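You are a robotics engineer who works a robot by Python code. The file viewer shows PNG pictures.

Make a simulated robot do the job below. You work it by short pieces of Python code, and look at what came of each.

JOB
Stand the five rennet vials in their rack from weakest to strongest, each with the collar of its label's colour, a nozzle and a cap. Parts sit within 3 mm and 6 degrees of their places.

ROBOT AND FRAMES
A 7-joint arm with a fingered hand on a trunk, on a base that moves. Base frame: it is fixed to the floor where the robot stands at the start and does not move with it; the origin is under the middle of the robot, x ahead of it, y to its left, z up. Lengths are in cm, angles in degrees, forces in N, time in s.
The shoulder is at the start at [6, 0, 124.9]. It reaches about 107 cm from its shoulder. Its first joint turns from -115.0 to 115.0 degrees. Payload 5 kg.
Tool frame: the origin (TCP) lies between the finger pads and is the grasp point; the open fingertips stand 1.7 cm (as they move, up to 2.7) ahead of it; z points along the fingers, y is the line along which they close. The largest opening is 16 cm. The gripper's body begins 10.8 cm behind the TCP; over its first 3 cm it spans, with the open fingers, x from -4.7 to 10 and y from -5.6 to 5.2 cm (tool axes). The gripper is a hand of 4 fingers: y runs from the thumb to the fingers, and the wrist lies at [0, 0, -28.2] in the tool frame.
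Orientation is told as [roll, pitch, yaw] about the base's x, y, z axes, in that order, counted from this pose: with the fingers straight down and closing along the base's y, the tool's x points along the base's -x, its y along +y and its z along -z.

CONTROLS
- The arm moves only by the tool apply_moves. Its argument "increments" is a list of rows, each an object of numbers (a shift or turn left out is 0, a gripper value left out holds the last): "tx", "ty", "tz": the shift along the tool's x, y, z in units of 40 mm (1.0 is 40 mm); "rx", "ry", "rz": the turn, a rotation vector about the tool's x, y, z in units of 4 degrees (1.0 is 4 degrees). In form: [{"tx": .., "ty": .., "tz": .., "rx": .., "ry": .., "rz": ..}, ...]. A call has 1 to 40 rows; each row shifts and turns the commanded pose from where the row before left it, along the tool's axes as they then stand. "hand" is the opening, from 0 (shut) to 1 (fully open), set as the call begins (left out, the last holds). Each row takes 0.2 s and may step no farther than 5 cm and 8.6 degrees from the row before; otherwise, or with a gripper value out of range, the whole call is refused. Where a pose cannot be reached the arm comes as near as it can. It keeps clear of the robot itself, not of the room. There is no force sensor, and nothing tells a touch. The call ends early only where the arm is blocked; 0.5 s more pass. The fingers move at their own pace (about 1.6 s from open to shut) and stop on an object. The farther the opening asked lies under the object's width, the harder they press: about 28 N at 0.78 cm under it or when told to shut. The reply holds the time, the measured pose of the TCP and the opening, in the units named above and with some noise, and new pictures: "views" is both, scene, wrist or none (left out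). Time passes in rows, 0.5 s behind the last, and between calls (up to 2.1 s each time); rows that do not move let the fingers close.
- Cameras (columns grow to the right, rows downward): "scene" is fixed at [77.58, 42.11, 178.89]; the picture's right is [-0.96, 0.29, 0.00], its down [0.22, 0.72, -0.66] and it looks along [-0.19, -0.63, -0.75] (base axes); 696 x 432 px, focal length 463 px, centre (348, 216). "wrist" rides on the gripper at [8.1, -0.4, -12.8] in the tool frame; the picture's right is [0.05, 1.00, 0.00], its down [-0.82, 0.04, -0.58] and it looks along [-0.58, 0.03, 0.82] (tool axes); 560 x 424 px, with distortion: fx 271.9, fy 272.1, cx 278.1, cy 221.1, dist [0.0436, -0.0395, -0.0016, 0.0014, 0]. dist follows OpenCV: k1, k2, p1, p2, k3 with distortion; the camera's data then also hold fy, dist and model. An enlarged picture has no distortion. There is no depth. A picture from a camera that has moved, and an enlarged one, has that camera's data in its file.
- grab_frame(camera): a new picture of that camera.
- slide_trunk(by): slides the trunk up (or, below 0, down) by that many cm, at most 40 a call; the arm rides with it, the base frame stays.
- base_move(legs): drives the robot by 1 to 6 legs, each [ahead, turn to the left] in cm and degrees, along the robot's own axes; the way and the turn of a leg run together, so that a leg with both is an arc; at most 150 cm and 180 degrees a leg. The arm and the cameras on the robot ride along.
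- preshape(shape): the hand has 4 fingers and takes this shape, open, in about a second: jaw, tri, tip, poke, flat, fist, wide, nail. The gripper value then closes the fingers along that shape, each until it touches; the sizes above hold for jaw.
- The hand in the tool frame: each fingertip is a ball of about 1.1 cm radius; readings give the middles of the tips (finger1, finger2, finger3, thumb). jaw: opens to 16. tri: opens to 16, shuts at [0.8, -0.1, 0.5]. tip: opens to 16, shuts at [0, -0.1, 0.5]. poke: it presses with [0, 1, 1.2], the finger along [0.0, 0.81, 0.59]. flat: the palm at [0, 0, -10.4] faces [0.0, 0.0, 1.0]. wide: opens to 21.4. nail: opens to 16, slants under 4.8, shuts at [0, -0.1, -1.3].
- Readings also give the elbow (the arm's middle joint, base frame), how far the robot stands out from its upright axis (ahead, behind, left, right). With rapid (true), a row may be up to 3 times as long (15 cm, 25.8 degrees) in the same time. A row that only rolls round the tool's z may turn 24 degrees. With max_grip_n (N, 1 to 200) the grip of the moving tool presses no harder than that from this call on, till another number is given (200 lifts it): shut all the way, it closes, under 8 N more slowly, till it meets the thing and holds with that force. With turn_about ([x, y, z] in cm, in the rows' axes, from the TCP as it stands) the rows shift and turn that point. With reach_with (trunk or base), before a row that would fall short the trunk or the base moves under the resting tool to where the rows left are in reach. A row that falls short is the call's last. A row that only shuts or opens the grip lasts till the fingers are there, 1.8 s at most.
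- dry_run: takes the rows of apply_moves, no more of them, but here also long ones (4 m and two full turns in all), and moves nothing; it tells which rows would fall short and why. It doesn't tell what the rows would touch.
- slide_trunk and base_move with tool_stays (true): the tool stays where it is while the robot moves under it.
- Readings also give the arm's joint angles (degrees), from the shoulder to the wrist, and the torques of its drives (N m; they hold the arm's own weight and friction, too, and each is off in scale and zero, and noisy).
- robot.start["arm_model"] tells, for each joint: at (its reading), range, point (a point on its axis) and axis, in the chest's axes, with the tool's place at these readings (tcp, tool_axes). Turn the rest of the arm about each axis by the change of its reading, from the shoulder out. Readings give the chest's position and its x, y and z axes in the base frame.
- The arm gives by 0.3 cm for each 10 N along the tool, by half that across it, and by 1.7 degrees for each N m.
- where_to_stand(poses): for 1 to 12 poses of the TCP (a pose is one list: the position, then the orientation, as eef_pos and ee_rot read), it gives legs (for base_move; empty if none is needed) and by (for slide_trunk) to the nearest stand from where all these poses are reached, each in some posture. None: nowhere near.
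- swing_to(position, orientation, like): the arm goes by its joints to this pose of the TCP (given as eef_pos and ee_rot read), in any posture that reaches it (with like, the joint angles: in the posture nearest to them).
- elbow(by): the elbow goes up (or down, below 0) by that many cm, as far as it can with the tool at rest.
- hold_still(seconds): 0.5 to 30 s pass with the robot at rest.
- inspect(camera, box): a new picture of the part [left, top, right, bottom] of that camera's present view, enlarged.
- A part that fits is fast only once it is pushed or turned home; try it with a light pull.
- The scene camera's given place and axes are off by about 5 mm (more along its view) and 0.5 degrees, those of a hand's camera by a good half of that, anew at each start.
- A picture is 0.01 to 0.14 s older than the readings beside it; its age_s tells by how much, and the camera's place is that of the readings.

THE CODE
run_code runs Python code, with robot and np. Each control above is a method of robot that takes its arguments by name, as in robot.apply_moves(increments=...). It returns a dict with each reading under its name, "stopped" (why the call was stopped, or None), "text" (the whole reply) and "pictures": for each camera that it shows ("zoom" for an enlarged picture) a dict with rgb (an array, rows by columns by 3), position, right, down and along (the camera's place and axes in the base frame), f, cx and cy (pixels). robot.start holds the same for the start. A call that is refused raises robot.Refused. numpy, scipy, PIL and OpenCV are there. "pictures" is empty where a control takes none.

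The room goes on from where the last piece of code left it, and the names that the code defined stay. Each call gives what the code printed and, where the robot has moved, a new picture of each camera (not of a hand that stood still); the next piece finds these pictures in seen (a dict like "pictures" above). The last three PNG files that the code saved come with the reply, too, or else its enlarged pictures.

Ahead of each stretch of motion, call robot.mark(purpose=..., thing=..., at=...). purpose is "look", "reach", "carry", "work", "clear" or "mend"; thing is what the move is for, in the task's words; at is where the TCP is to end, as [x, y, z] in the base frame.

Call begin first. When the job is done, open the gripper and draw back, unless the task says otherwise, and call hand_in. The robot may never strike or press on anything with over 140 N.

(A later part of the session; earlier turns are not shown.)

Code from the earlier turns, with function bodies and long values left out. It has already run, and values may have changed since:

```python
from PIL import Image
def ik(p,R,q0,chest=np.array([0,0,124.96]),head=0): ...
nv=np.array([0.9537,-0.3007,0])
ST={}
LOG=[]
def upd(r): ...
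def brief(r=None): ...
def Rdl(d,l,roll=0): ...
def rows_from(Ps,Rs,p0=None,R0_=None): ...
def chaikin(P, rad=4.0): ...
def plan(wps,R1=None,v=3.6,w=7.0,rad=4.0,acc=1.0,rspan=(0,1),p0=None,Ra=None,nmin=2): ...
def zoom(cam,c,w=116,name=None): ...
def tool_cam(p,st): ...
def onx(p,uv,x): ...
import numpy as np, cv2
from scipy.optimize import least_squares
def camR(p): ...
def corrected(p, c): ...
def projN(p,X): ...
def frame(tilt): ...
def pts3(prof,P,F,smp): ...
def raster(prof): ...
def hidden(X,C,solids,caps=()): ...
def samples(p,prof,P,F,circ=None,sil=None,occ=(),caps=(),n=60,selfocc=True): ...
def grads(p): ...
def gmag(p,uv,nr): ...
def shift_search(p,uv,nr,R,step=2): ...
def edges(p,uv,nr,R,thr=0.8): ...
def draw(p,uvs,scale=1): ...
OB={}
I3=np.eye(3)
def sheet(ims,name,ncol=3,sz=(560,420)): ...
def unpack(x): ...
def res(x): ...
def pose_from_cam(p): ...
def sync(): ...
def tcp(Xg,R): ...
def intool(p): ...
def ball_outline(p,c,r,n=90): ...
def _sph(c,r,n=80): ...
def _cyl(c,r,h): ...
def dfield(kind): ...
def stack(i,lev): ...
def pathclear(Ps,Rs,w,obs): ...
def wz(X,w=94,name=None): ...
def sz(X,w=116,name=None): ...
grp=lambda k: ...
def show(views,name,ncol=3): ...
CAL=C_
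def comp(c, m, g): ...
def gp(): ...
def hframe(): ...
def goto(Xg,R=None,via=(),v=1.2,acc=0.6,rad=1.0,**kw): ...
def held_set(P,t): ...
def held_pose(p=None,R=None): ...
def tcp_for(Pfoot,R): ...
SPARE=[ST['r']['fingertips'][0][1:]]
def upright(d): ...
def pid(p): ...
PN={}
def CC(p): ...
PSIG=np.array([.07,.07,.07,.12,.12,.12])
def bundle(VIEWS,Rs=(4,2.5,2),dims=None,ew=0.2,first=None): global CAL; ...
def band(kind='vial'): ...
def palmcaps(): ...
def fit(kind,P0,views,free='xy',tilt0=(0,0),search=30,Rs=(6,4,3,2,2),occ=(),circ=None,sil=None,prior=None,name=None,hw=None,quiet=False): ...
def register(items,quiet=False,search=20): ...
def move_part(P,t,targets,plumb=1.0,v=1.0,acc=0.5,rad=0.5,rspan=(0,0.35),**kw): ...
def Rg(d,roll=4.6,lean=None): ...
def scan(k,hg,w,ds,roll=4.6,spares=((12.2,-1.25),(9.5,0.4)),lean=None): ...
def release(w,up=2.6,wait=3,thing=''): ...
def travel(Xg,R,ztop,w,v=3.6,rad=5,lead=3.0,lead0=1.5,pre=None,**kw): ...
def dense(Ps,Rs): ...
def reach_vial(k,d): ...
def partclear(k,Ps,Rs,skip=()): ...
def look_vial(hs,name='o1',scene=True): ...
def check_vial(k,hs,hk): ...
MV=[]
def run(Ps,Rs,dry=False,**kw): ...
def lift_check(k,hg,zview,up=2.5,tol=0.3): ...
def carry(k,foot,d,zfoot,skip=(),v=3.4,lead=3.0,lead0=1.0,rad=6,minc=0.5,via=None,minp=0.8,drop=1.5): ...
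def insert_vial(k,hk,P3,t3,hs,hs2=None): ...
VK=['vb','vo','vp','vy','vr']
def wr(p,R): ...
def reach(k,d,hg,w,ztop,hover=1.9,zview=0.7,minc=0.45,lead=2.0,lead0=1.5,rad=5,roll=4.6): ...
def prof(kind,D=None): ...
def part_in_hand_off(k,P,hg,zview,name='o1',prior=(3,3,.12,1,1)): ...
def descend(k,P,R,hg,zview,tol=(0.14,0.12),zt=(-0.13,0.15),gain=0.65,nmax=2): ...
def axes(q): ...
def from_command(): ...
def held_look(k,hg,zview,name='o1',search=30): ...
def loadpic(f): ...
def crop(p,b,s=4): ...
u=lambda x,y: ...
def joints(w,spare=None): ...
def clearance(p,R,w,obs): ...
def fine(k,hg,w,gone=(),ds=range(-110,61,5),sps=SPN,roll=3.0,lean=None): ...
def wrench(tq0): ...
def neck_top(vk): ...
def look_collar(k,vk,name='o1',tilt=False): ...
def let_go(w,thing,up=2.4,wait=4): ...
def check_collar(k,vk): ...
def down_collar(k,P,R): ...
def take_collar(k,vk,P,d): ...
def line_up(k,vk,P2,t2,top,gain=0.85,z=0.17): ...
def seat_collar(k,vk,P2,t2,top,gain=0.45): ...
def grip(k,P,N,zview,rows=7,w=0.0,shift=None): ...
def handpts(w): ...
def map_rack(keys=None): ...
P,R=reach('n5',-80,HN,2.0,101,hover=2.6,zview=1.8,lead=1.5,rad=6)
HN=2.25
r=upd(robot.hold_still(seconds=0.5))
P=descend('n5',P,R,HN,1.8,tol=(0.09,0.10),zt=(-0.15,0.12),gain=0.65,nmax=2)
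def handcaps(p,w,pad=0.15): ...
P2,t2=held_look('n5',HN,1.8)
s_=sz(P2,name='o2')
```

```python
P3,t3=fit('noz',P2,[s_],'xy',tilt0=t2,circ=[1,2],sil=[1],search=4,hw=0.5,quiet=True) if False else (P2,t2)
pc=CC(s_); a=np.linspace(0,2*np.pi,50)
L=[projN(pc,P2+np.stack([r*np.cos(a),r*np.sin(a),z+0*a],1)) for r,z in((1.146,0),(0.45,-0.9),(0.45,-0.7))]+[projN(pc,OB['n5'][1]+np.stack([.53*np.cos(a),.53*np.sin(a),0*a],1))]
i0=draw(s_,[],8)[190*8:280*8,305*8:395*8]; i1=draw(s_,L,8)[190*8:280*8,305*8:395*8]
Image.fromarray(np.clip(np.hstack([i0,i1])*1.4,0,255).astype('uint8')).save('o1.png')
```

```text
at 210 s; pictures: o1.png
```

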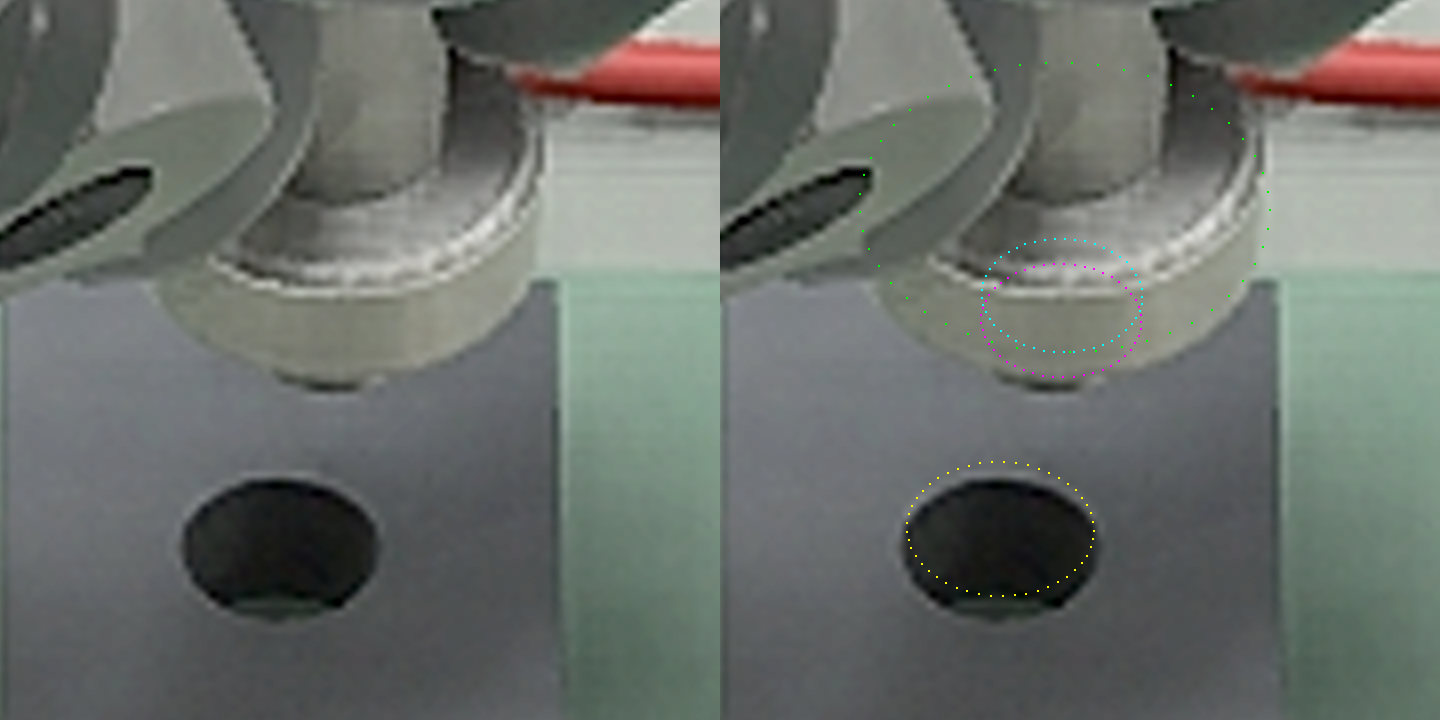

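```python
STEM=0.85; FOOT=0.13
def rack_solids(skip=()): return [(prof(OB[j][0]),OB[j][1],I3) for j in OB if OB[j][0]!='hole' and OB[j][1]@nv>90 and j not in skip]
def near_solids(X,skip=(),R=7): return [s for s in rack_solids(skip) if np.hypot(*(s[1]-X)[:2])<R]
def register2(groups,held=None,search=20):
    """groups: (view, [(key, circles)]) ; fixes the wrist camera's pose noise from mapped things"""
    i=pid(groups[0][0]); c=PN.get(i,np.zeros(6)).copy(); hw=ST['r']['width']; ims=[]; info=[]
    for it,Rr in enumerate((5,3,2)):
        E=[]; ims=[]; info=[]
        for p,items in groups:
            grads(p); pc=corrected(p,CAL['wrist']+c); cp=handcaps(p,hw); SS=[]
            for k,circ in items:
                kind,P=OB[k][:2]; pr=prof(kind)
                s,uv,nr=samples(pc,pr,P,I3,circ,[],caps=cp,occ=near_solids(P,(k,))+([held] if held else []),n=90)
                if len(s): SS.append((pts3(pr,P,I3,s),uv,nr))
            if not SS: continue
            X,uv,nr=[np.vstack([s[j] for s in SS]) for j in range(3)]
            if len(X)<15: continue
            if it==0: uv=uv+shift_search(pc,uv,nr,search,2); uv=uv+shift_search(pc,uv,nr,2,1)
            e,ok,w=edges(pc,uv,nr,Rr); E.append((p,X[ok],e[ok],nr[ok],w[ok])); ims.append(draw(pc,[uv]))
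        def f(c,raw=False):
            out=[]
            for p,X,e,nr,w in E:
                r=((projN(corrected(p,CAL['wrist']+c),X)-e)*nr).sum(1); out.append(r if raw else r/(1+(r/0.8)**2)**0.25*w*0.25)
            return out if raw else np.r_[np.concatenate(out),c/PSIG]
        so=least_squares(f,c); c=so.x
    PN[i]=c; rr=f(c,True); print('reg',c.round(2),[(len(r),round(float(np.median(np.abs(r))),2)) for r in rr]); return ims
def landmarks(vk):
    c='c'+vk[1]; it=[(c,[2,3,4]),(vk,[3,4,6,8])]
    nk=ON.get(vk,{}).get('noz')
    if nk: it.append((nk,[2,5]))
    return it
ON={k:{} for k in VK}
def look_part(k,vk,hg,zview,name='o1',own=True,free='xyzab'):
    kind=OB[k][0]; Pp,tp_=held_pose(); held=(prof(kind),Pp,frame(tp_)); i=VK.index(vk)
    v=wz(Pp+[0,0,zview-1.0]); gs=[(v,landmarks(vk))] if own else []
    for j in(i-1,i+1,i+2):
        if 0<=j<5: gs.append((wz(OB[VK[j]][1]+[0,0,8]),landmarks(VK[j])))
    ims=register2(gs,held)
    n=PN[pid(v)]; Pp=Pp+camR(v).T@(n[:3]+np.cross(np.radians(n[3:]),camR(v)@(Pp-v['position'])))
    P2,t2=fit(kind,Pp,[v],free,tilt0=tp_,search=8,quiet=True,prior=[1,1,.08,5,5]); m=ST['fit']['med'][0]
    # keep the hold in the unregistered frame that the moves use
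    Pu=P2-camR(v).T@(n[:3]+np.cross(np.radians(n[3:]),camR(v)@(P2-v['position']))); held_set(Pu,t2); ST['shift']=P2-Pu
    sheet([ST['ims'][0]]+ims[:2],name,3)
    print(kind,'tilt',t2.round(1),'med',round(m,2),'in tool',ST['hP']+ST['hF']@[0,0,hg]); return P2,t2
def move_reg(P,t,targets,**kw):
    s=ST['shift']; return move_part(P-s,t,[np.array(x)-s for x in targets],**kw)
def stem_off(P,t,vk): return P+frame(t)@[0,0,-STEM]-neck_top(vk)
SPARE[0]=(9.5,0.45)
r=carry('n5',neck_top('vr')+[0,0,STEM+0.6],-50,99.0,skip=('vr','cr'),lead=1.0,lead0=1.0,rad=5,minc=0.45,minp=0.6,drop=1.0)
P2,t2=look_part('n5','vr',HN,1.8); print('stem end - mouth',stem_off(P2,t2,'vr'))
s_=sz(neck_top('vr'),name='o2')
```

```text
clear hand (2.1, 'cr', 53) part (2.54, 'vy')
18 every row is in reach
n 18 err [ 0.033 -0.362 -0.174] [-0.445  0.386 -0.042] w 0.53 q [6.6, 68.8, -33.3, 50.8, 3.3, 51.5, 100.9]
reg [-0.05  0.04  0.01 -0.05 -0.05 -0.  ] [(55, 0.45)]
noz tilt [-0.2  0.2] med 0.63 in tool [0.065 0.06  0.578]
stem end - mouth [ 0.033 -0.315  0.424]
at 214 s; pictures: scene, wrist, o1.png, o2.png
```

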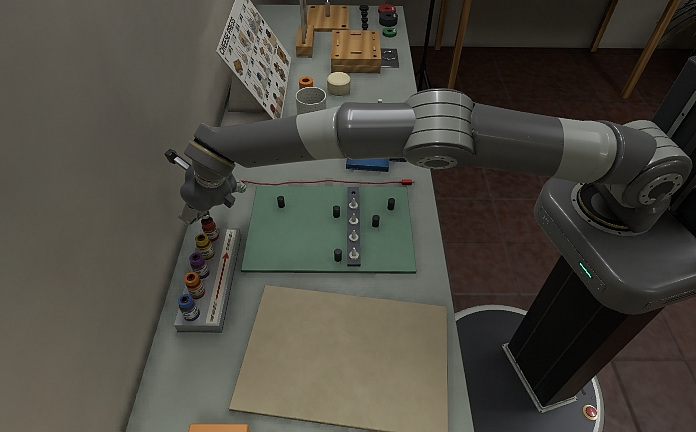

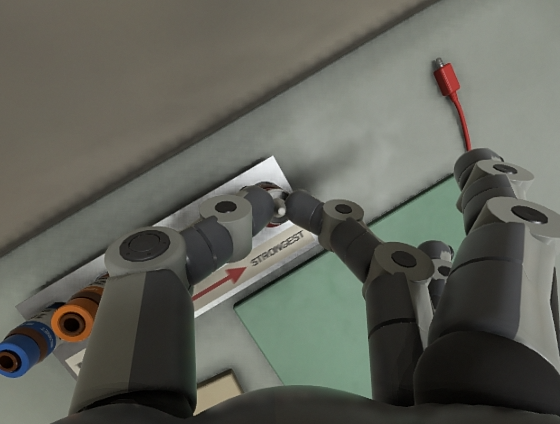

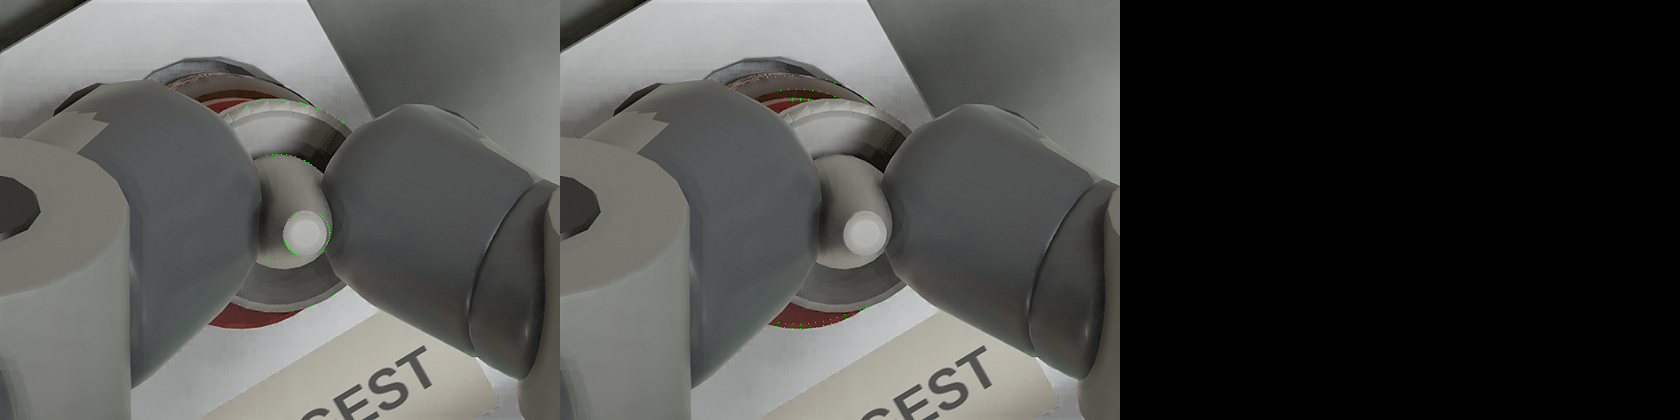

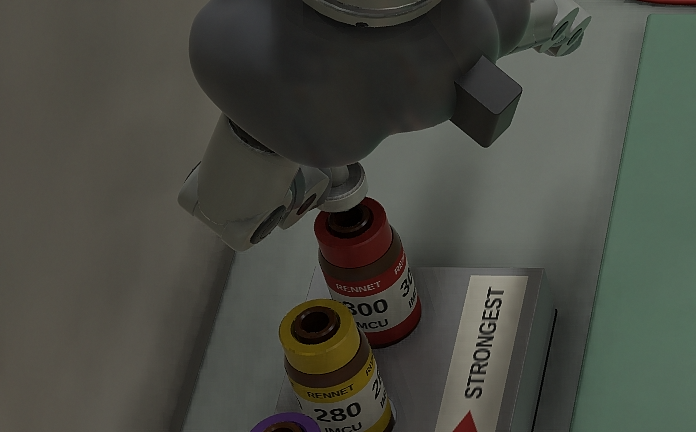

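```python
def palmcaps():
    return [(ST['p']+ST['R']@np.array([0,0,-13.5]),ST['p']+ST['R']@np.array([0,0,-14.]),5.6),(ST['p']+ST['R']@np.array([0,0,-14.]),ST['p']+ST['R']@np.array([0,0,-30.]),4.5)]
def in_view(X,m=12):
    u=projN(CC(ST['w']),X); return m<u[0]<560-m and m<u[1]<424-m-30
def look_part(k,vk,hg,zview,name='o1',own=True,free='xyzab',scene=True):
    kind=OB[k][0]; Pp,tp_=held_pose(); held=(prof(kind),Pp,frame(tp_)); i=VK.index(vk)
    v=wz(Pp+[0,0,zview-1.0]); gs=[(v,landmarks(vk))] if own else []
    for j in range(5):
        X=OB[VK[j]][1]+[0,0,8]
        if j!=i and in_view(X): gs.append((wz(X),landmarks(VK[j])))
    ims=register2(gs,held)
    n=PN[pid(v)]; sh=lambda X: camR(v).T@(n[:3]+np.cross(np.radians(n[3:]),camR(v)@(X-v['position'])))
    P2,t2=fit(kind,Pp+sh(Pp),[v],free,tilt0=tp_,search=8,quiet=True,prior=[1,1,.08,5,5]); m=ST['fit']['med'][0]; i0=ST['ims'][0]
    held_set(P2-sh(P2),t2); ST['shift']=sh(P2)
    print(kind,'tilt',t2.round(1),'med',round(m,2),'in tool',ST['hP']+ST['hF']@[0,0,hg])
    out=[i0]+ims[:1]
    if scene:
        s_=sz(P2)
        try:
            Ps_,_=fit(kind,P2,[s_],'xy',tilt0=t2,circ=[1,2] if kind=='noz' else [1],sil=[1],search=0,Rs=(5,4,3,2),quiet=True,prior=[.3,.3,1,1,1])
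            print('scene says',(Ps_-P2)[:2],ST['fit']['n'],np.round(ST['fit']['med'],2))
            u=projN(CC(s_),P2).astype(int); out.append(cv2.resize(ST['ims'][0][max(u[1]-70,0):u[1]+70,max(u[0]-93,0):u[0]+93],(560,420),interpolation=cv2.INTER_CUBIC))
        except Exception as e: print('scene: no view')
    sheet(out,name,len(out)); return P2,t2
P2,t2=look_part('n5','vr',HN,1.8); print('stem end - mouth',stem_off(P2,t2,'vr'))
```

```text
reg [-0.06  0.04  0.05 -0.03 -0.02  0.09] [(51, 0.38), (284, 0.28)]
noz tilt [-0.2  0.2] med 0.58 in tool [0.069 0.055 0.576]
scene says [0.043 0.018] [42] [0.35]
stem end - mouth [ 0.03  -0.316  0.393]
at 214 s; pictures: o1.png
```

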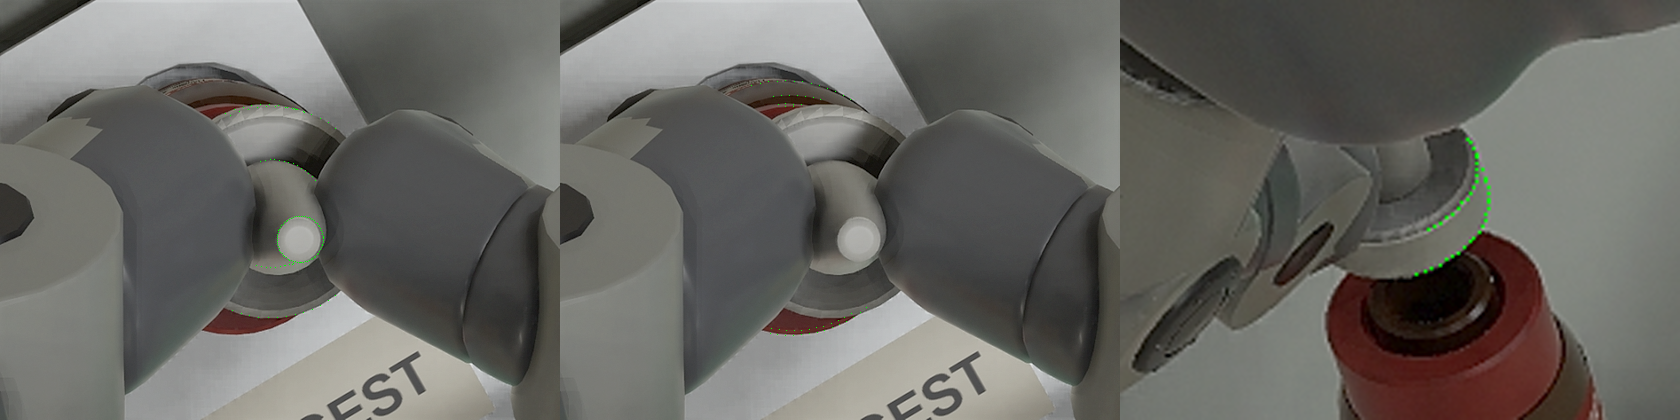

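```python
def line_noz(k,vk,P2,t2,gain=0.85,z=0.17):
    o=stem_off(P2,t2,vk); plumb=0.8 if np.abs(t2).max()>1.0 else 0
    tgt=P2-np.r_[gain*(o if plumb==0 else P2-neck_top(vk))[:2],o[2]-z]
    move_reg(P2,t2,[np.r_[tgt[:2],(P2[2]+tgt[2])/2],tgt],v=0.4,acc=0.3,plumb=plumb,rspan=(0,.7))
    P2,t2=look_part(k,vk,HN,1.8); print('stem end - mouth',stem_off(P2,t2,vk)); return P2,t2
P2,t2=line_noz('n5','vr',P2,t2)
```

```text
n 2 err [-0.002  0.177  0.099] [ 0.018 -0.087 -0.017] w 0.53 q [6.2, 68.6, -33.3, 51.5, 3.4, 51.0, 101.2]
reg [ 0.02 -0.01  0.12  0.03  0.09  0.05] [(100, 0.33), (238, 0.26)]
noz tilt [-0.3  0.1] med 0.52 in tool [0.069 0.051 0.572]
scene says [0.004 0.007] [42] [0.33]
stem end - mouth [-0.038  0.008  0.209]
at 215 s; pictures: scene, wrist, o1.png
```

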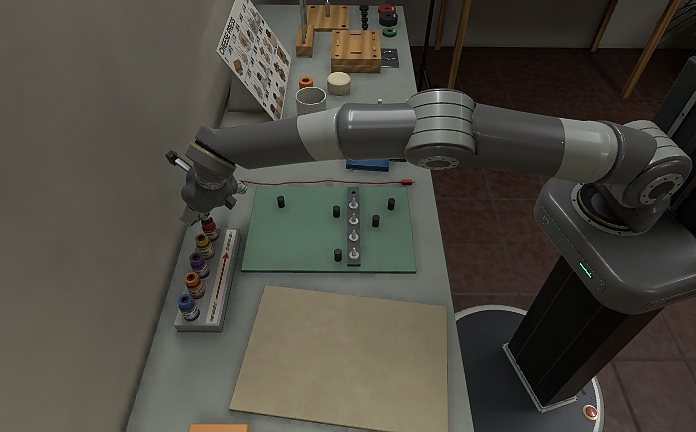

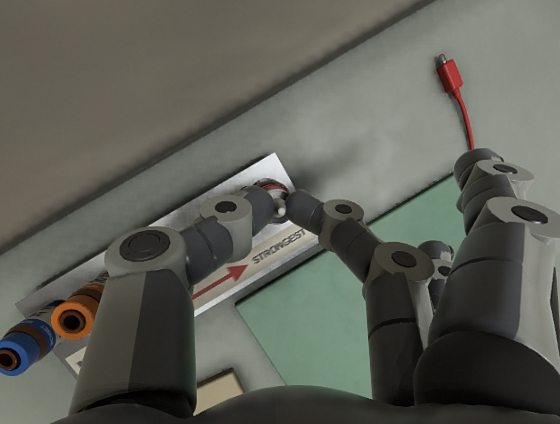

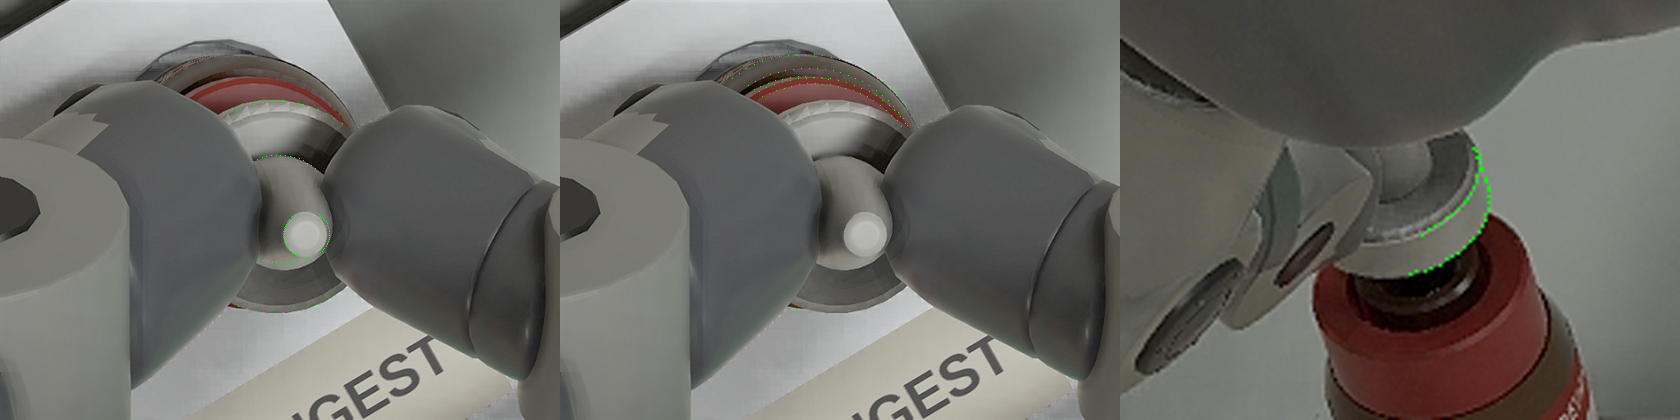

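```python
def push_noz(k,vk,P2,t2,gain=0.5,extra=0.08):
    o=stem_off(P2,t2,vk); tq0=np.array(ST['r']['joint torques']); xy=P2[:2]-gain*o[:2]; zt=neck_top(vk)[2]+FOOT-extra
    move_reg(P2,t2,[np.r_[xy,P2[2]-0.6*o[2]],np.r_[xy,zt]],v=0.45,acc=0.25,plumb=0,rad=0.1)
    P2,t2=look_part(k,vk,HN,1.8); print('flange - seat',P2-neck_top(vk)-[0,0,FOOT],'force',wrench(tq0)[1][0].sum().round(1)); return P2,t2
P2,t2=push_noz('n5','vr',P2,t2)
```

```text
n 4 err [ 0.129 -0.064  0.292] [-0.16  -0.186  0.149] w 0.58 q [6.2, 69.4, -33.4, 51.1, 3.6, 50.3, 101.7]
reg [-0.02  0.08  0.05 -0.05  0.02  0.16] [(112, 0.82), (289, 0.31)]
noz tilt [-0.9  1.2] med 0.79 in tool [0.048 0.089 0.558]
scene says [ 0.076 -0.171] [38] [0.3]
flange - seat [0.003 0.034 0.299] force 9.5
at 216 s; pictures: scene, wrist, o1.png
```

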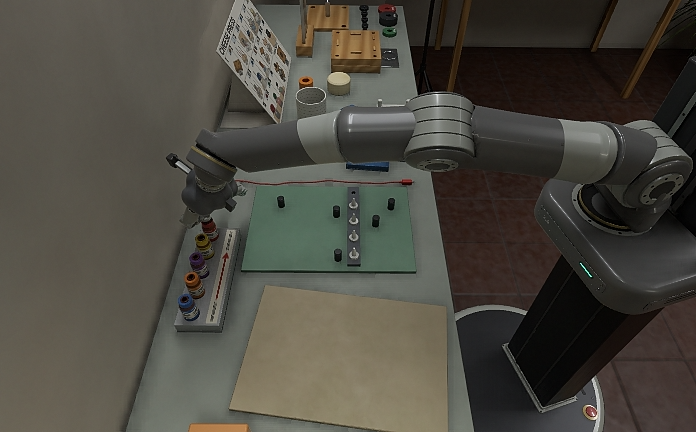

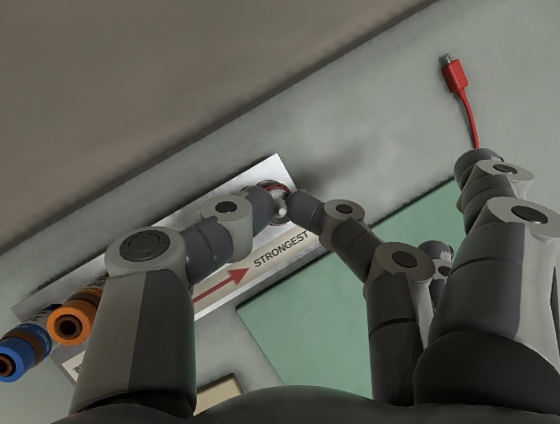

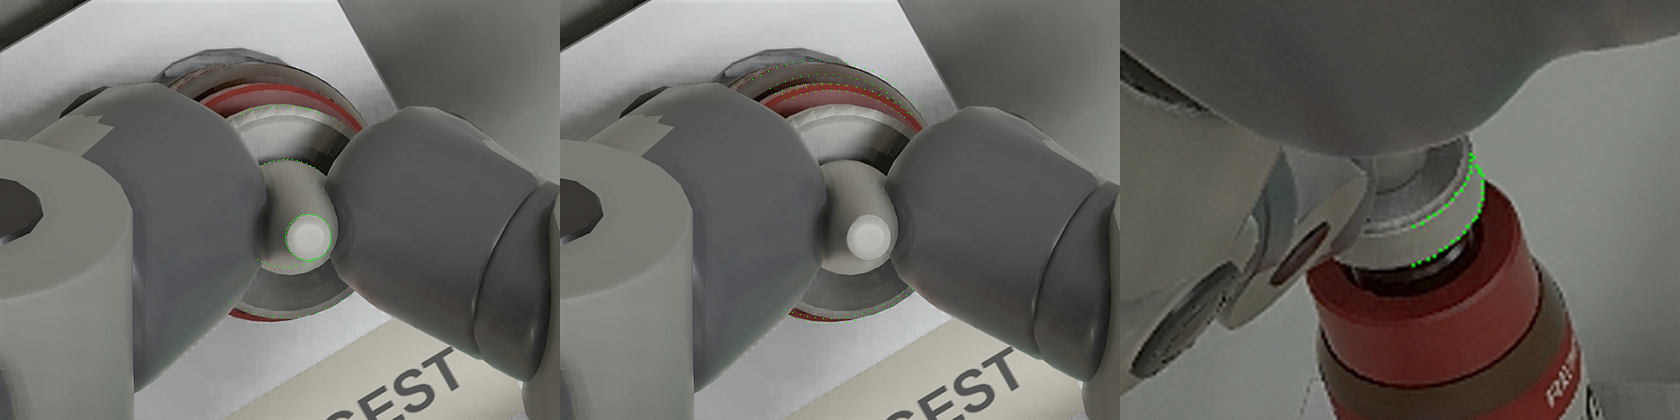

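```python
s_=sz(neck_top('vr')); v=wz(P2+[0,0,0.8])
occ=[(prof('noz'),P2,frame(t2))]+rack_solids(('vr','cr'))
Pc,_=fit('collar',OB['cr'][1],[s_],'xy',circ=[2,3,4,5],search=0,occ=occ+[(prof('vial'),OB['vr'][1],I3)]); ic=ST['ims'][0]
Pv,tv=fit('vial',OB['vr'][1],[s_],'xy',circ=[3,4,6,8],sil=[2],search=0,occ=occ+[(prof('collar'),OB['cr'][1],I3)])
PN.pop(pid(v)); register2([(wz(OB[j][1]+[0,0,8]),landmarks(j)) for j in('vo','vb')])
Pn,tn=fit('noz',P2,[v,s_],'xyzab',tilt0=t2,search=0,circ=[1,2,4,5],sil=[1]); print('foot - neck top',Pn-neck_top('vr'))
Pw,_=fit('collar',OB['cr'][1],[v],'xy',circ=[2,3,4],search=6,occ=[(prof('noz'),Pn,frame(tn))])
u=projN(CC(s_),neck_top('vr')).astype(int)
i0=draw(s_,[],8)[(u[1]-55)*8:(u[1]+45)*8,(u[0]-55)*8:(u[0]+55)*8]; Image.fromarray(np.clip(i0*1.5,0,255).astype('uint8')).save('o1.png')
print([ (m['r1']['joint torques']) for m in MV[-3:]],ST['r']['fingertips'])
```

```text
collar P [ 86.859 -36.876  93.617] tilt [0. 0.] d [ 0.025 -0.022  0.   ] sd [0.02 0.03] med [0.19] n [125]
vial P [ 86.852 -36.917  86.67 ] tilt [0. 0.] d [0.019 0.013 0.   ] sd [0.02 0.04] med [0.36] n [132]
reg [-0.03  0.07  0.03 -0.    0.06  0.09] [(295, 0.35), (363, 0.31)]
noz P [ 86.891 -36.893  95.741] tilt [-0.6  1.1] d [0.056 0.003 0.191] sd [0.02 0.02 0.04 0.38 0.41] med [0.93 0.34] n [128, 52]
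foot - neck top [0.058 0.037 0.619]
collar P [ 86.861 -36.868  93.617] tilt [0. 0.] d [ 0.027 -0.015  0.   ] sd [0.02 0.02] med [0.4] n [54]
[[0.79, -41.89, -7.75, -12.49, -0.18, -0.56, 0.03], [1.11, -41.52, -7.67, -12.49, -0.34, -0.58, -0.18], [-0.5, -34.61, -4.89, -8.16, 0.48, 0.09, -0.16]] [[3.05, 10.08, 0.23], [0.01, 1.27, 0.59], [-3.04, 10.11, 0.14], [-0.01, -1.47, 0.34]]
at 216 s; pictures: o1.png
```

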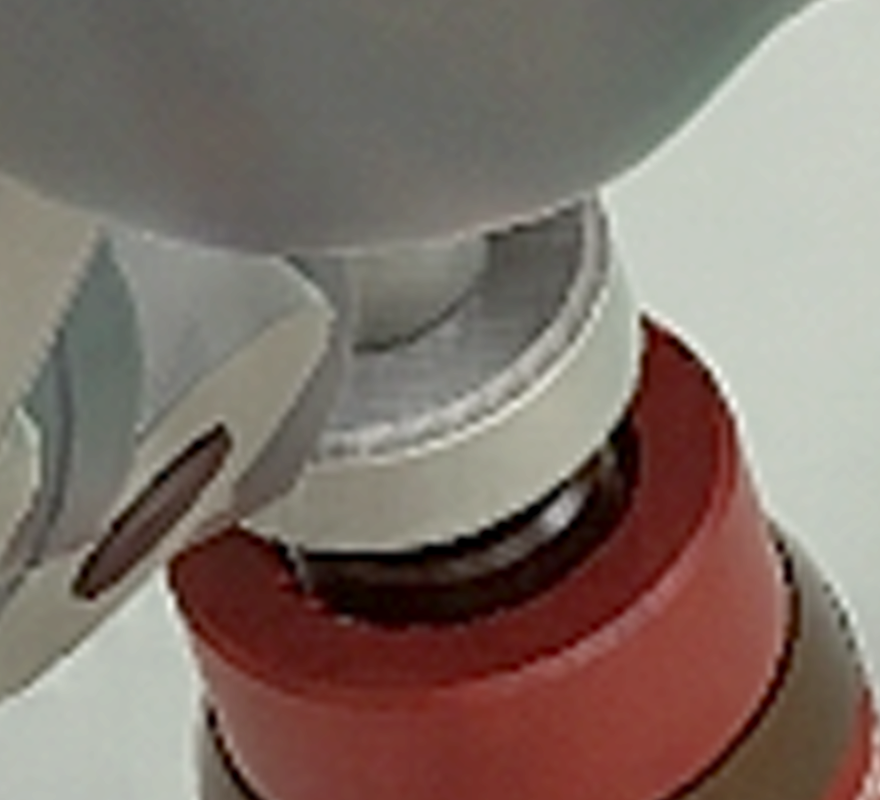

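```python
import inspect as _I
print({k:(v if not isinstance(v,(dict,list)) else '...') for k,v in ST.items() if k in('p','w','goal','shift','hP')})
print(Pn,tn,P2,t2,neck_top('vr'))
```

```text
{'p': array([ 86.855, -36.626,  98.298]), 'goal': (array([ 86.726, -36.563,  98.006]), array([[ 0.603, -0.764,  0.231],
       [-0.657, -0.639, -0.399],
       [ 0.452,  0.089, -0.888]])), 'w': '...', 'hP': array([-0.983, -0.052,  2.553]), 'shift': array([-0.065,  0.076, -0.034])}
[ 86.891 -36.893  95.741] [-0.631  1.076] [ 86.835 -36.896  95.55 ] [-0.857  1.197] [ 86.833 -36.93   95.122]
at 216 s; pictures: none, as the robot has not moved
```

```python
X=neck_top('vr')+[0,0,0.6]
a=sz(X,w=58); b=wz(X+[0,0,0.8],w=94)
from PIL import Image
Image.fromarray(a['rgb']).resize((1044,648),Image.LANCZOS).save('a.png'); Image.fromarray(b['rgb']).resize((1120,848),Image.LANCZOS).save('b.png')
```

```text
at 216 s; pictures: a.png, b.png
```

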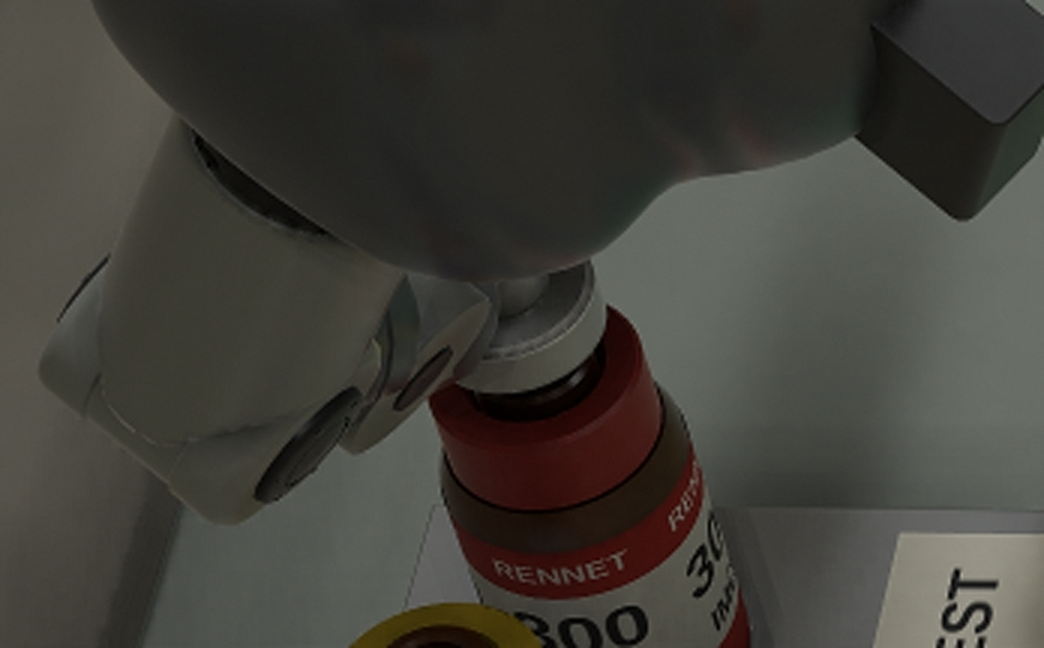

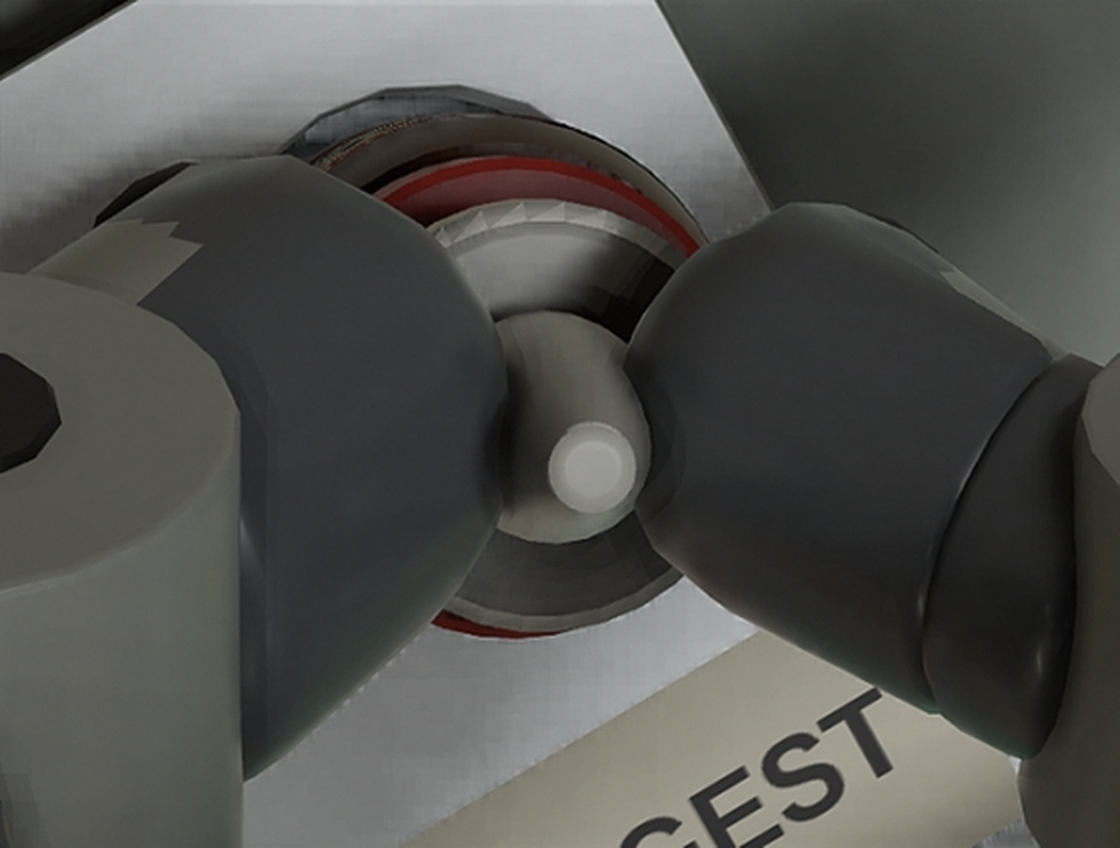

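```python
TQ0=np.array([1.1,-41.5,-7.7,-12.5,-0.3,-0.58,-0.1])
print('before',wrench(TQ0)[0].round(2),wrench(TQ0)[1][0].sum().round(1),ST['r']['width'],ST['r']['fingertips'])
```

```text
before [-1.6   6.89  2.81  4.34  0.78  0.67 -0.06] 9.4 0.58 [[3.05, 10.08, 0.23], [0.01, 1.27, 0.59], [-3.04, 10.11, 0.14], [-0.01, -1.47, 0.34]]
at 216 s; pictures: none, as the robot has not moved
```

```python
robot.mark(purpose='work',thing='nozzle on the red vial',at=(ST['p']-[0,0,0.5]).tolist())
from_command()
p0=ST['p'].copy(); R0=ST['R'].copy(); dl=np.array([-0.03,-0.08,-0.35])
run(np.array([p0+dl*u for u in (0.35,0.7,1.0)]),[R0]*3)
print('force',wrench(TQ0)[0].round(2),wrench(TQ0)[1][0].sum().round(1),ST['r']['fingertips'])
P2,t2=look_part('n5','vr',HN,1.8); print('flange - seat',P2-neck_top('vr')-[0,0,FOOT])
a=sz(neck_top('vr')+[0,0,0.6],w=58); Image.fromarray(a['rgb']).resize((1044,648),Image.LANCZOS).save('a.png')
```

```text
n 3 err [0.154 0.133 0.74 ] [-0.289 -0.243  0.138] w 0.65 q [6.1, 69.3, -33.3, 51.4, 3.8, 49.9, 101.8]
force [-0.02  9.4   3.66  6.09  0.72  0.85  0.15] 12.5 [[3.05, 10.08, 0.23], [0.01, 1.27, 0.59], [-3.04, 10.11, 0.14], [-0.01, -1.47, 0.34]]
reg [0.03 0.03 0.15 0.02 0.14 0.1 ] [(123, 0.89), (253, 0.28)]
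noz tilt [-1.5  0.6] med 0.75 in tool [0.031 0.099 0.547]
scene says [ 0.078 -0.163] [39] [0.35]
flange - seat [-0.033  0.022  0.295]
at 217 s; pictures: scene, wrist, o1.png, a.png
```

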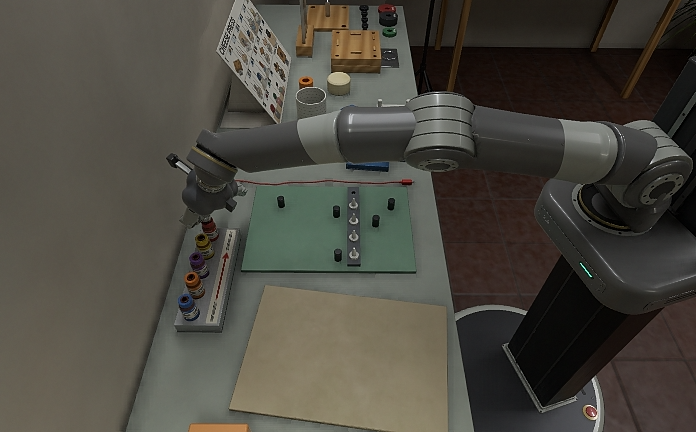

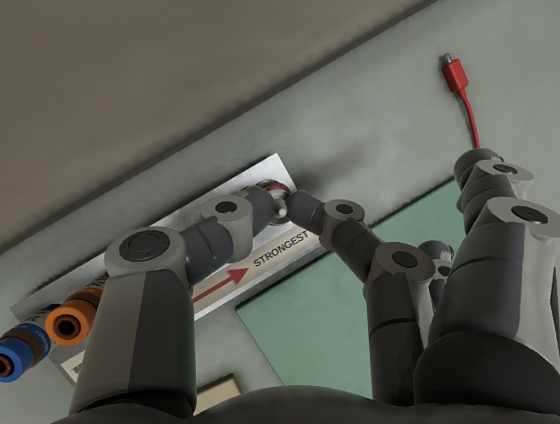

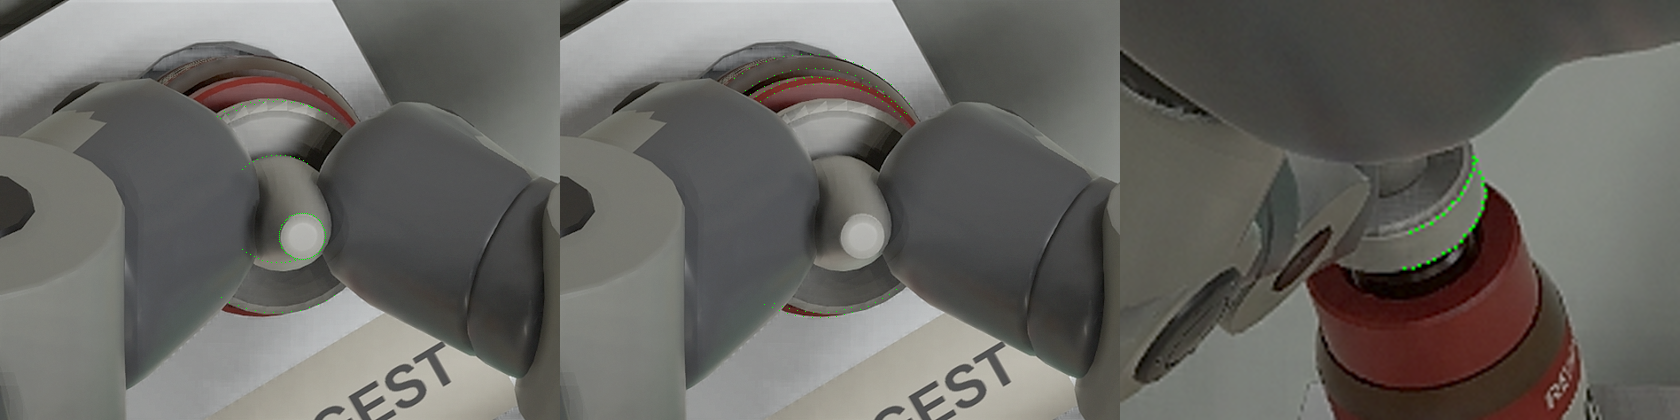

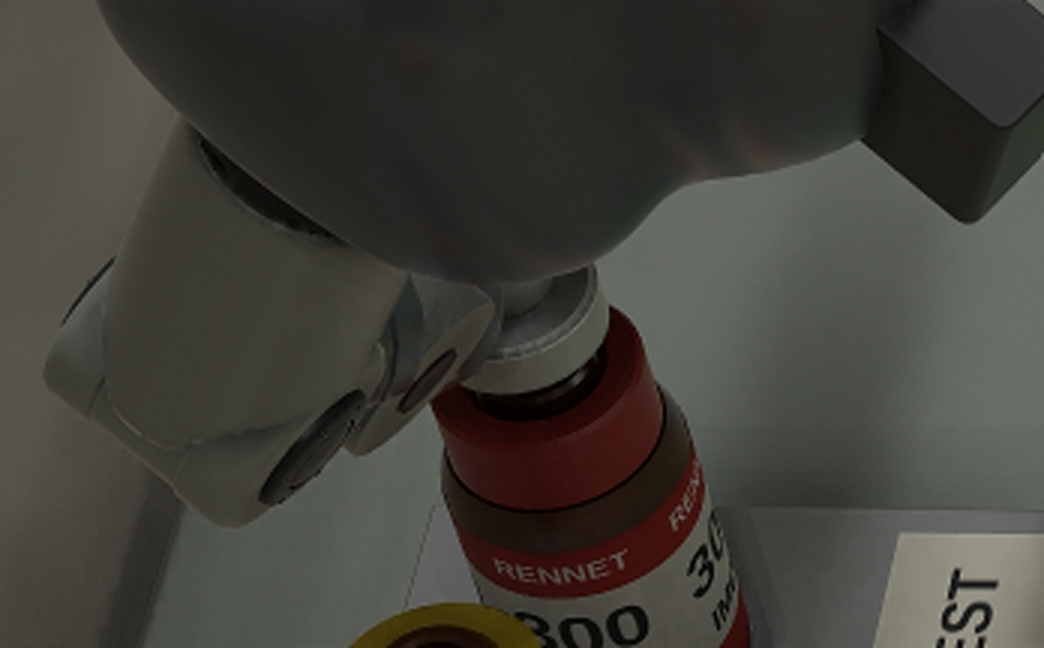

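```python
for i,m in enumerate(MV):
    e=m['p1']-m['Ps'][-1]
    if np.linalg.norm(e)>0.22:
        print(i,'t',m['r1']['time_s'],'p0',m['p0'].round(2),'goal',m['Ps'][-1].round(2),'p1',m['p1'].round(2),'err',e.round(2),'tq',m['r1']['joint torques'][:4])
        if i+1<len(MV):
            n=MV[i+1]; print('    next: p0',n['p0'].round(2),'goal',n['Ps'][-1].round(2),'err',(n['p1']-n['Ps'][-1]).round(2))
print(ST['r']['text'])
for l in LOG[-4:]: print(l['time_s'],l['eef_pos'],l['ee_rot'],l['joint angles'],l['joint torques'])
```

```text
1 t 68.0 p0 [75.59 -0.55 97.68] goal [75.58 -0.57 95.55] p1 [75.69 -0.35 95.55] err [0.11 0.22 0.01] tq [1.25, -32.66, -13.07, -7.55]
    next: p0 [75.69 -0.35 95.55] goal [75.54 -0.54 95.57] err [ 0.   -0.08  0.02]
8 t 84.4 p0 [ 88.42 -31.79  97.75] goal [53.82 -6.67 97.73] p1 [54.14 -6.62 97.79] err [0.33 0.05 0.06] tq [1.39, -21.75, -9.18, -5.43]
    next: p0 [54.14 -6.62 97.79] goal [53.73 -6.74 95.58] err [-0.11 -0.08 -0.01]
12 t 90.6 p0 [53.72 -6.67 95.7 ] goal [53.72 -6.67 98.2 ] p1 [53.48 -6.74 98.21] err [-0.23 -0.07  0.01] tq [0.94, -19.64, -7.54, -6.63]
    next: p0 [53.48 -6.74 98.21] goal [ 86.79 -36.83  98.59] err [0.29 0.27 0.07]
13 t 95.0 p0 [53.48 -6.74 98.21] goal [ 86.79 -36.83  98.59] p1 [ 87.07 -36.56  98.65] err [0.29 0.27 0.07] tq [0.12, -43.18, -9.18, -10.97]
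    next: p0 [ 87.07 -36.56  98.65] goal [ 86.79 -36.71  96.03] err [ 0.07 -0.07 -0.1 ]
15 t 97.1 p0 [ 86.87 -36.78  95.93] goal [ 86.8  -36.78  95.23] p1 [ 86.5  -36.71  95.33] err [-0.3   0.07  0.1 ] tq [1.8, -39.72, -8.49, -9.51]
    next: p0 [ 86.5  -36.71  95.33] goal [ 86.5  -36.71  97.73] err [ 0.15 -0.32 -0.25]
16 t 100.0 p0 [ 86.5  -36.71  95.33] goal [ 86.5  -36.71  97.73] p1 [ 86.65 -37.03  97.48] err [ 0.15 -0.32 -0.25] tq [1.75, -41.51, -10.1, -10.48]
    next: p0 [ 86.65 -37.03  97.48] goal [ 66.67 -35.35  90.46] err [-0.06  0.12 -0.25]
17 t 102.6 p0 [ 86.65 -37.03  97.48] goal [ 66.67 -35.35  90.46] p1 [ 66.61 -35.24  90.22] err [-0.06  0.12 -0.25] tq [1.78, -33.24, -5.21, -8.39]
    next: p0 [ 66.61 -35.24  90.22] goal [ 66.61 -35.35  88.53] err [0.23 0.22 0.89]
18 t 103.9 p0 [ 66.61 -35.24  90.22] goal [ 66.61 -35.35  88.53] p1 [ 66.84 -35.13  89.42] err [0.23 0.22 0.89] tq [2.91, -23.7, -2.95, -2.94]
    next: p0 [ 66.61 -35.35  88.53] goal [ 66.59 -35.37  89.17] err [0.13 0.11 0.22]
19 t 104.9 p0 [ 66.61 -35.35  88.53] goal [ 66.59 -35.37  89.17] p1 [ 66.72 -35.26  89.39] err [0.13 0.11 0.22] tq [-0.18, -31.87, -3.16, -7.98]
    next: p0 [ 66.62 -35.25  89.46] goal [ 66.62 -35.25  90.36] err [ 0.06 -0.02 -0.  ]
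23 t 118.0 p0 [ 67.34 -35.72  87.73] goal [ 67.35 -35.77  87.4 ] p1 [ 67.43 -35.85  87.69] err [ 0.08 -0.07  0.3 ] tq [2.54, -30.91, -5.56, -6.97]
    next: p0 [ 67.08 -36.1   87.55] goal [ 67.08 -36.1   88.65] err [0.08 0.31 0.02]
24 t 121.5 p0 [ 67.08 -36.1   87.55] goal [ 67.08 -36.1   88.65] p1 [ 67.16 -35.8   88.67] err [0.08 0.31 0.02] tq [-0.74, -31.85, -3.99, -9.2]
    next: p0 [ 67.16 -35.8   88.67] goal [ 86.79 -37.46  96.28] err [ 0.1  -0.33 -0.11]
25 t 124.6 p0 [ 67.16 -35.8   88.67] goal [ 86.79 -37.46  96.28] p1 [ 86.88 -37.79  96.17] err [ 0.1  -0.33 -0.11] tq [1.08, -43.27, -9.19, -10.28]
    next: p0 [ 86.88 -37.79  96.17] goal [ 86.85 -37.58  95.82] err [-0.05  0.21  0.01]
30 t 134.4 p0 [ 75.26 -40.3   89.71] goal [ 75.32 -40.22  87.46] p1 [ 75.39 -40.24  87.71] err [ 0.08 -0.02  0.25] tq [0.31, -38.32, 4.33, -11.01]
    next: p0 [ 75.37 -40.45  87.73] goal [ 75.37 -40.45  89.13] err [ 0.08  0.1  -0.14]
34 t 144.2 p0 [ 88.57 -32.34  95.92] goal [ 88.54 -32.32  94.17] p1 [ 88.67 -32.22  94.4 ] err [0.13 0.1  0.23] tq [0.25, -41.64, -7.56, -9.17]
    next: p0 [ 88.67 -32.22  94.4 ] goal [ 88.67 -32.22  96.8 ] err [-0.03  0.11 -0.2 ]
35 t 147.1 p0 [ 88.67 -32.22  94.4 ] goal [ 88.67 -32.22  96.8 ] p1 [ 88.64 -32.11  96.6 ] err [-0.03  0.11 -0.2 ] tq [1.63, -41.11, -8.86, -10.91]
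    next: p0 [ 88.64 -32.11  96.6 ] goal [ 59.16 -45.33  89.72] err [-0.1   0.14 -0.07]
37 t 151.6 p0 [ 59.05 -45.19  89.66] goal [ 59.22 -45.4   87.36] p1 [ 59.03 -45.6   87.57] err [-0.19 -0.19  0.22] tq [-0.21, -33.31, -2.41, -8.63]
    next: p0 [ 59.06 -45.58  87.58] goal [ 59.06 -45.58  88.98] err [-0.06  0.11 -0.01]
43 t 167.2 p0 [ 90.29 -27.05  96.63] goal [ 60.64 -34.84  89.72] p1 [ 60.81 -34.74  89.35] err [ 0.17  0.1  -0.37] tq [1.91, -31.95, 3.65, -8.28]
    next: p0 [ 60.81 -34.74  89.35] goal [ 60.77 -34.67  87.41] err [-0.05 -0.15  0.13]
46 t 176.0 p0 [ 60.59 -35.05  89.07] goal [ 91.79 -22.02  96.35] p1 [ 91.86 -21.9   96.15] err [ 0.07  0.12 -0.2 ] tq [0.45, -43.48, -7.71, -9.47]
    next: p0 [ 91.86 -21.9   96.15] goal [ 91.8  -21.96  95.94] err [-0.09  0.23  0.11]
47 t 176.8 p0 [ 91.86 -21.9   96.15] goal [ 91.8  -21.96  95.94] p1 [ 91.71 -21.73  96.05] err [-0.09  0.23  0.11] tq [0.72, -42.91, -9.34, -9.66]
    next: p0 [ 91.71 -21.73  96.05] goal [ 91.7  -21.8   94.21] err [ 0.05 -0.17  0.19]
48 t 178.0 p0 [ 91.71 -21.73  96.05] goal [ 91.7  -21.8   94.21] p1 [ 91.76 -21.98  94.4 ] err [ 0.05 -0.17  0.19] tq [0.67, -43.42, -7.88, -8.9]
    next: p0 [ 91.76 -21.98  94.4 ] goal [ 91.76 -21.98  96.8 ] err [ 0.11  0.16 -0.1 ]
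50 t 184.5 p0 [ 91.87 -21.82  96.7 ] goal [ 63.69 -25.66  89.72] p1 [ 63.49 -25.94  89.82] err [-0.19 -0.28  0.09] tq [0.76, -29.79, 5.0, -8.16]
    next: p0 [ 63.49 -25.94  89.82] goal [ 63.72 -25.62  87.41] err [0.1  0.21 0.22]
51 t 186.0 p0 [ 63.49 -25.94  89.82] goal [ 63.72 -25.62  87.41] p1 [ 63.83 -25.41  87.63] err [0.1  0.21 0.22] tq [0.53, -27.54, 3.37, -4.51]
    next: p0 [ 63.83 -25.82  87.65] goal [ 63.83 -25.82  89.05] err [ 0.16  0.39 -0.3 ]
52 t 190.0 p0 [ 63.83 -25.82  87.65] goal [ 63.83 -25.82  89.05] p1 [ 63.99 -25.43  88.75] err [ 0.16  0.39 -0.3 ] tq [1.1, -30.3, 5.5, -6.7]
    next: p0 [ 63.99 -25.43  88.75] goal [ 93.64 -16.72  96.27] err [-0.08 -0.14  0.02]
56 t 200.9 p0 [ 93.53 -16.78  96.57] goal [ 65.95 -33.45  99.86] p1 [ 65.77 -33.24  99.79] err [-0.19  0.22 -0.06] tq [-0.16, -29.15, -10.05, -9.7]
    next: p0 [ 65.79 -33.23  99.8 ] goal [ 48.4  -41.47  93.36] err [0.   0.03 0.19]
60 t 214.4 p0 [ 48.21 -41.57  93.35] goal [ 86.7  -36.64  99.31] p1 [ 86.73 -37.    99.14] err [ 0.03 -0.36 -0.17] tq [0.79, -41.89, -7.75, -12.49]
    next: p0 [ 86.73 -37.    99.14] goal [ 86.71 -36.74  98.92] err [-0.    0.18  0.1 ]
62 t 216.2 p0 [ 86.71 -36.56  99.02] goal [ 86.73 -36.56  98.01] p1 [ 86.86 -36.63  98.3 ] err [ 0.13 -0.06  0.29] tq [-0.5, -34.61, -4.89, -8.16]
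    next: p0 [ 86.73 -36.56  98.01] goal [ 86.7  -36.64  97.66] err [0.15 0.13 0.74]
63 t 217.0 p0 [ 86.73 -36.56  98.01] goal [ 86.7  -36.64  97.66] p1 [ 86.85 -36.51  98.4 ] err [0.15 0.13 0.74] tq [1.08, -32.1, -4.04, -6.41]
time_s: 217.0
eef_pos: [86.88, -36.39, 98.2]
ee_rot: [5.7, 27.3, 132.6]
width: 0.65
shape: tip
fingertips: [[3.05, 10.08, 0.23], [0.01, 1.27, 0.59], [-3.04, 10.11, 0.14], [-0.01, -1.47, 0.34]]
joint angles: [6.1, 69.3, -33.3, 51.4, 3.8, 49.9, 101.8]
joint torques: [1.08, -32.1, -4.04, -6.41, 0.42, 0.27, 0.05]
elbow: [47.85, -6.02, 135.63]
joints allow a turn about the tool's z of: [90.0, -300.0]
trunk travel left (down, up): [-85.8, 13.2]
robot x, y, heading: [5.28, 0.01, -0.3]
stands out: [87.3, 30.2, 34.5, 46.8]
chest position: [4.93, -0.01, 124.93]
chest axes: [[1.0, -0.0001, 0.0007], [0.0001, 1.0, -0.0003], [-0.0007, 0.0003, 1.0]]
214.4 [86.88, -36.94, 99.13] [5.6, 26.8, 132.5] [6.6, 68.8, -33.3, 50.8, 3.3, 51.5, 100.9] [0.79, -41.89, -7.75, -12.49, -0.18, -0.56, 0.03]
215.1 [86.79, -36.51, 98.89] [5.6, 26.9, 132.5] [6.2, 68.6, -33.3, 51.5, 3.4, 51.0, 101.2] [1.11, -41.52, -7.67, -12.49, -0.34, -0.58, -0.18]
216.2 [86.92, -36.5, 98.32] [5.7, 27.2, 132.6] [6.2, 69.4, -33.4, 51.1, 3.6, 50.3, 101.7] [-0.5, -34.61, -4.89, -8.16, 0.48, 0.09, -0.16]
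217.0 [86.88, -36.39, 98.2] [5.7, 27.3, 132.6] [6.1, 69.3, -33.3, 51.4, 3.8, 49.9, 101.8] [1.08, -32.1, -4.04, -6.41, 0.42, 0.27, 0.05]
at 217 s; pictures: none, as the robot has not moved
```

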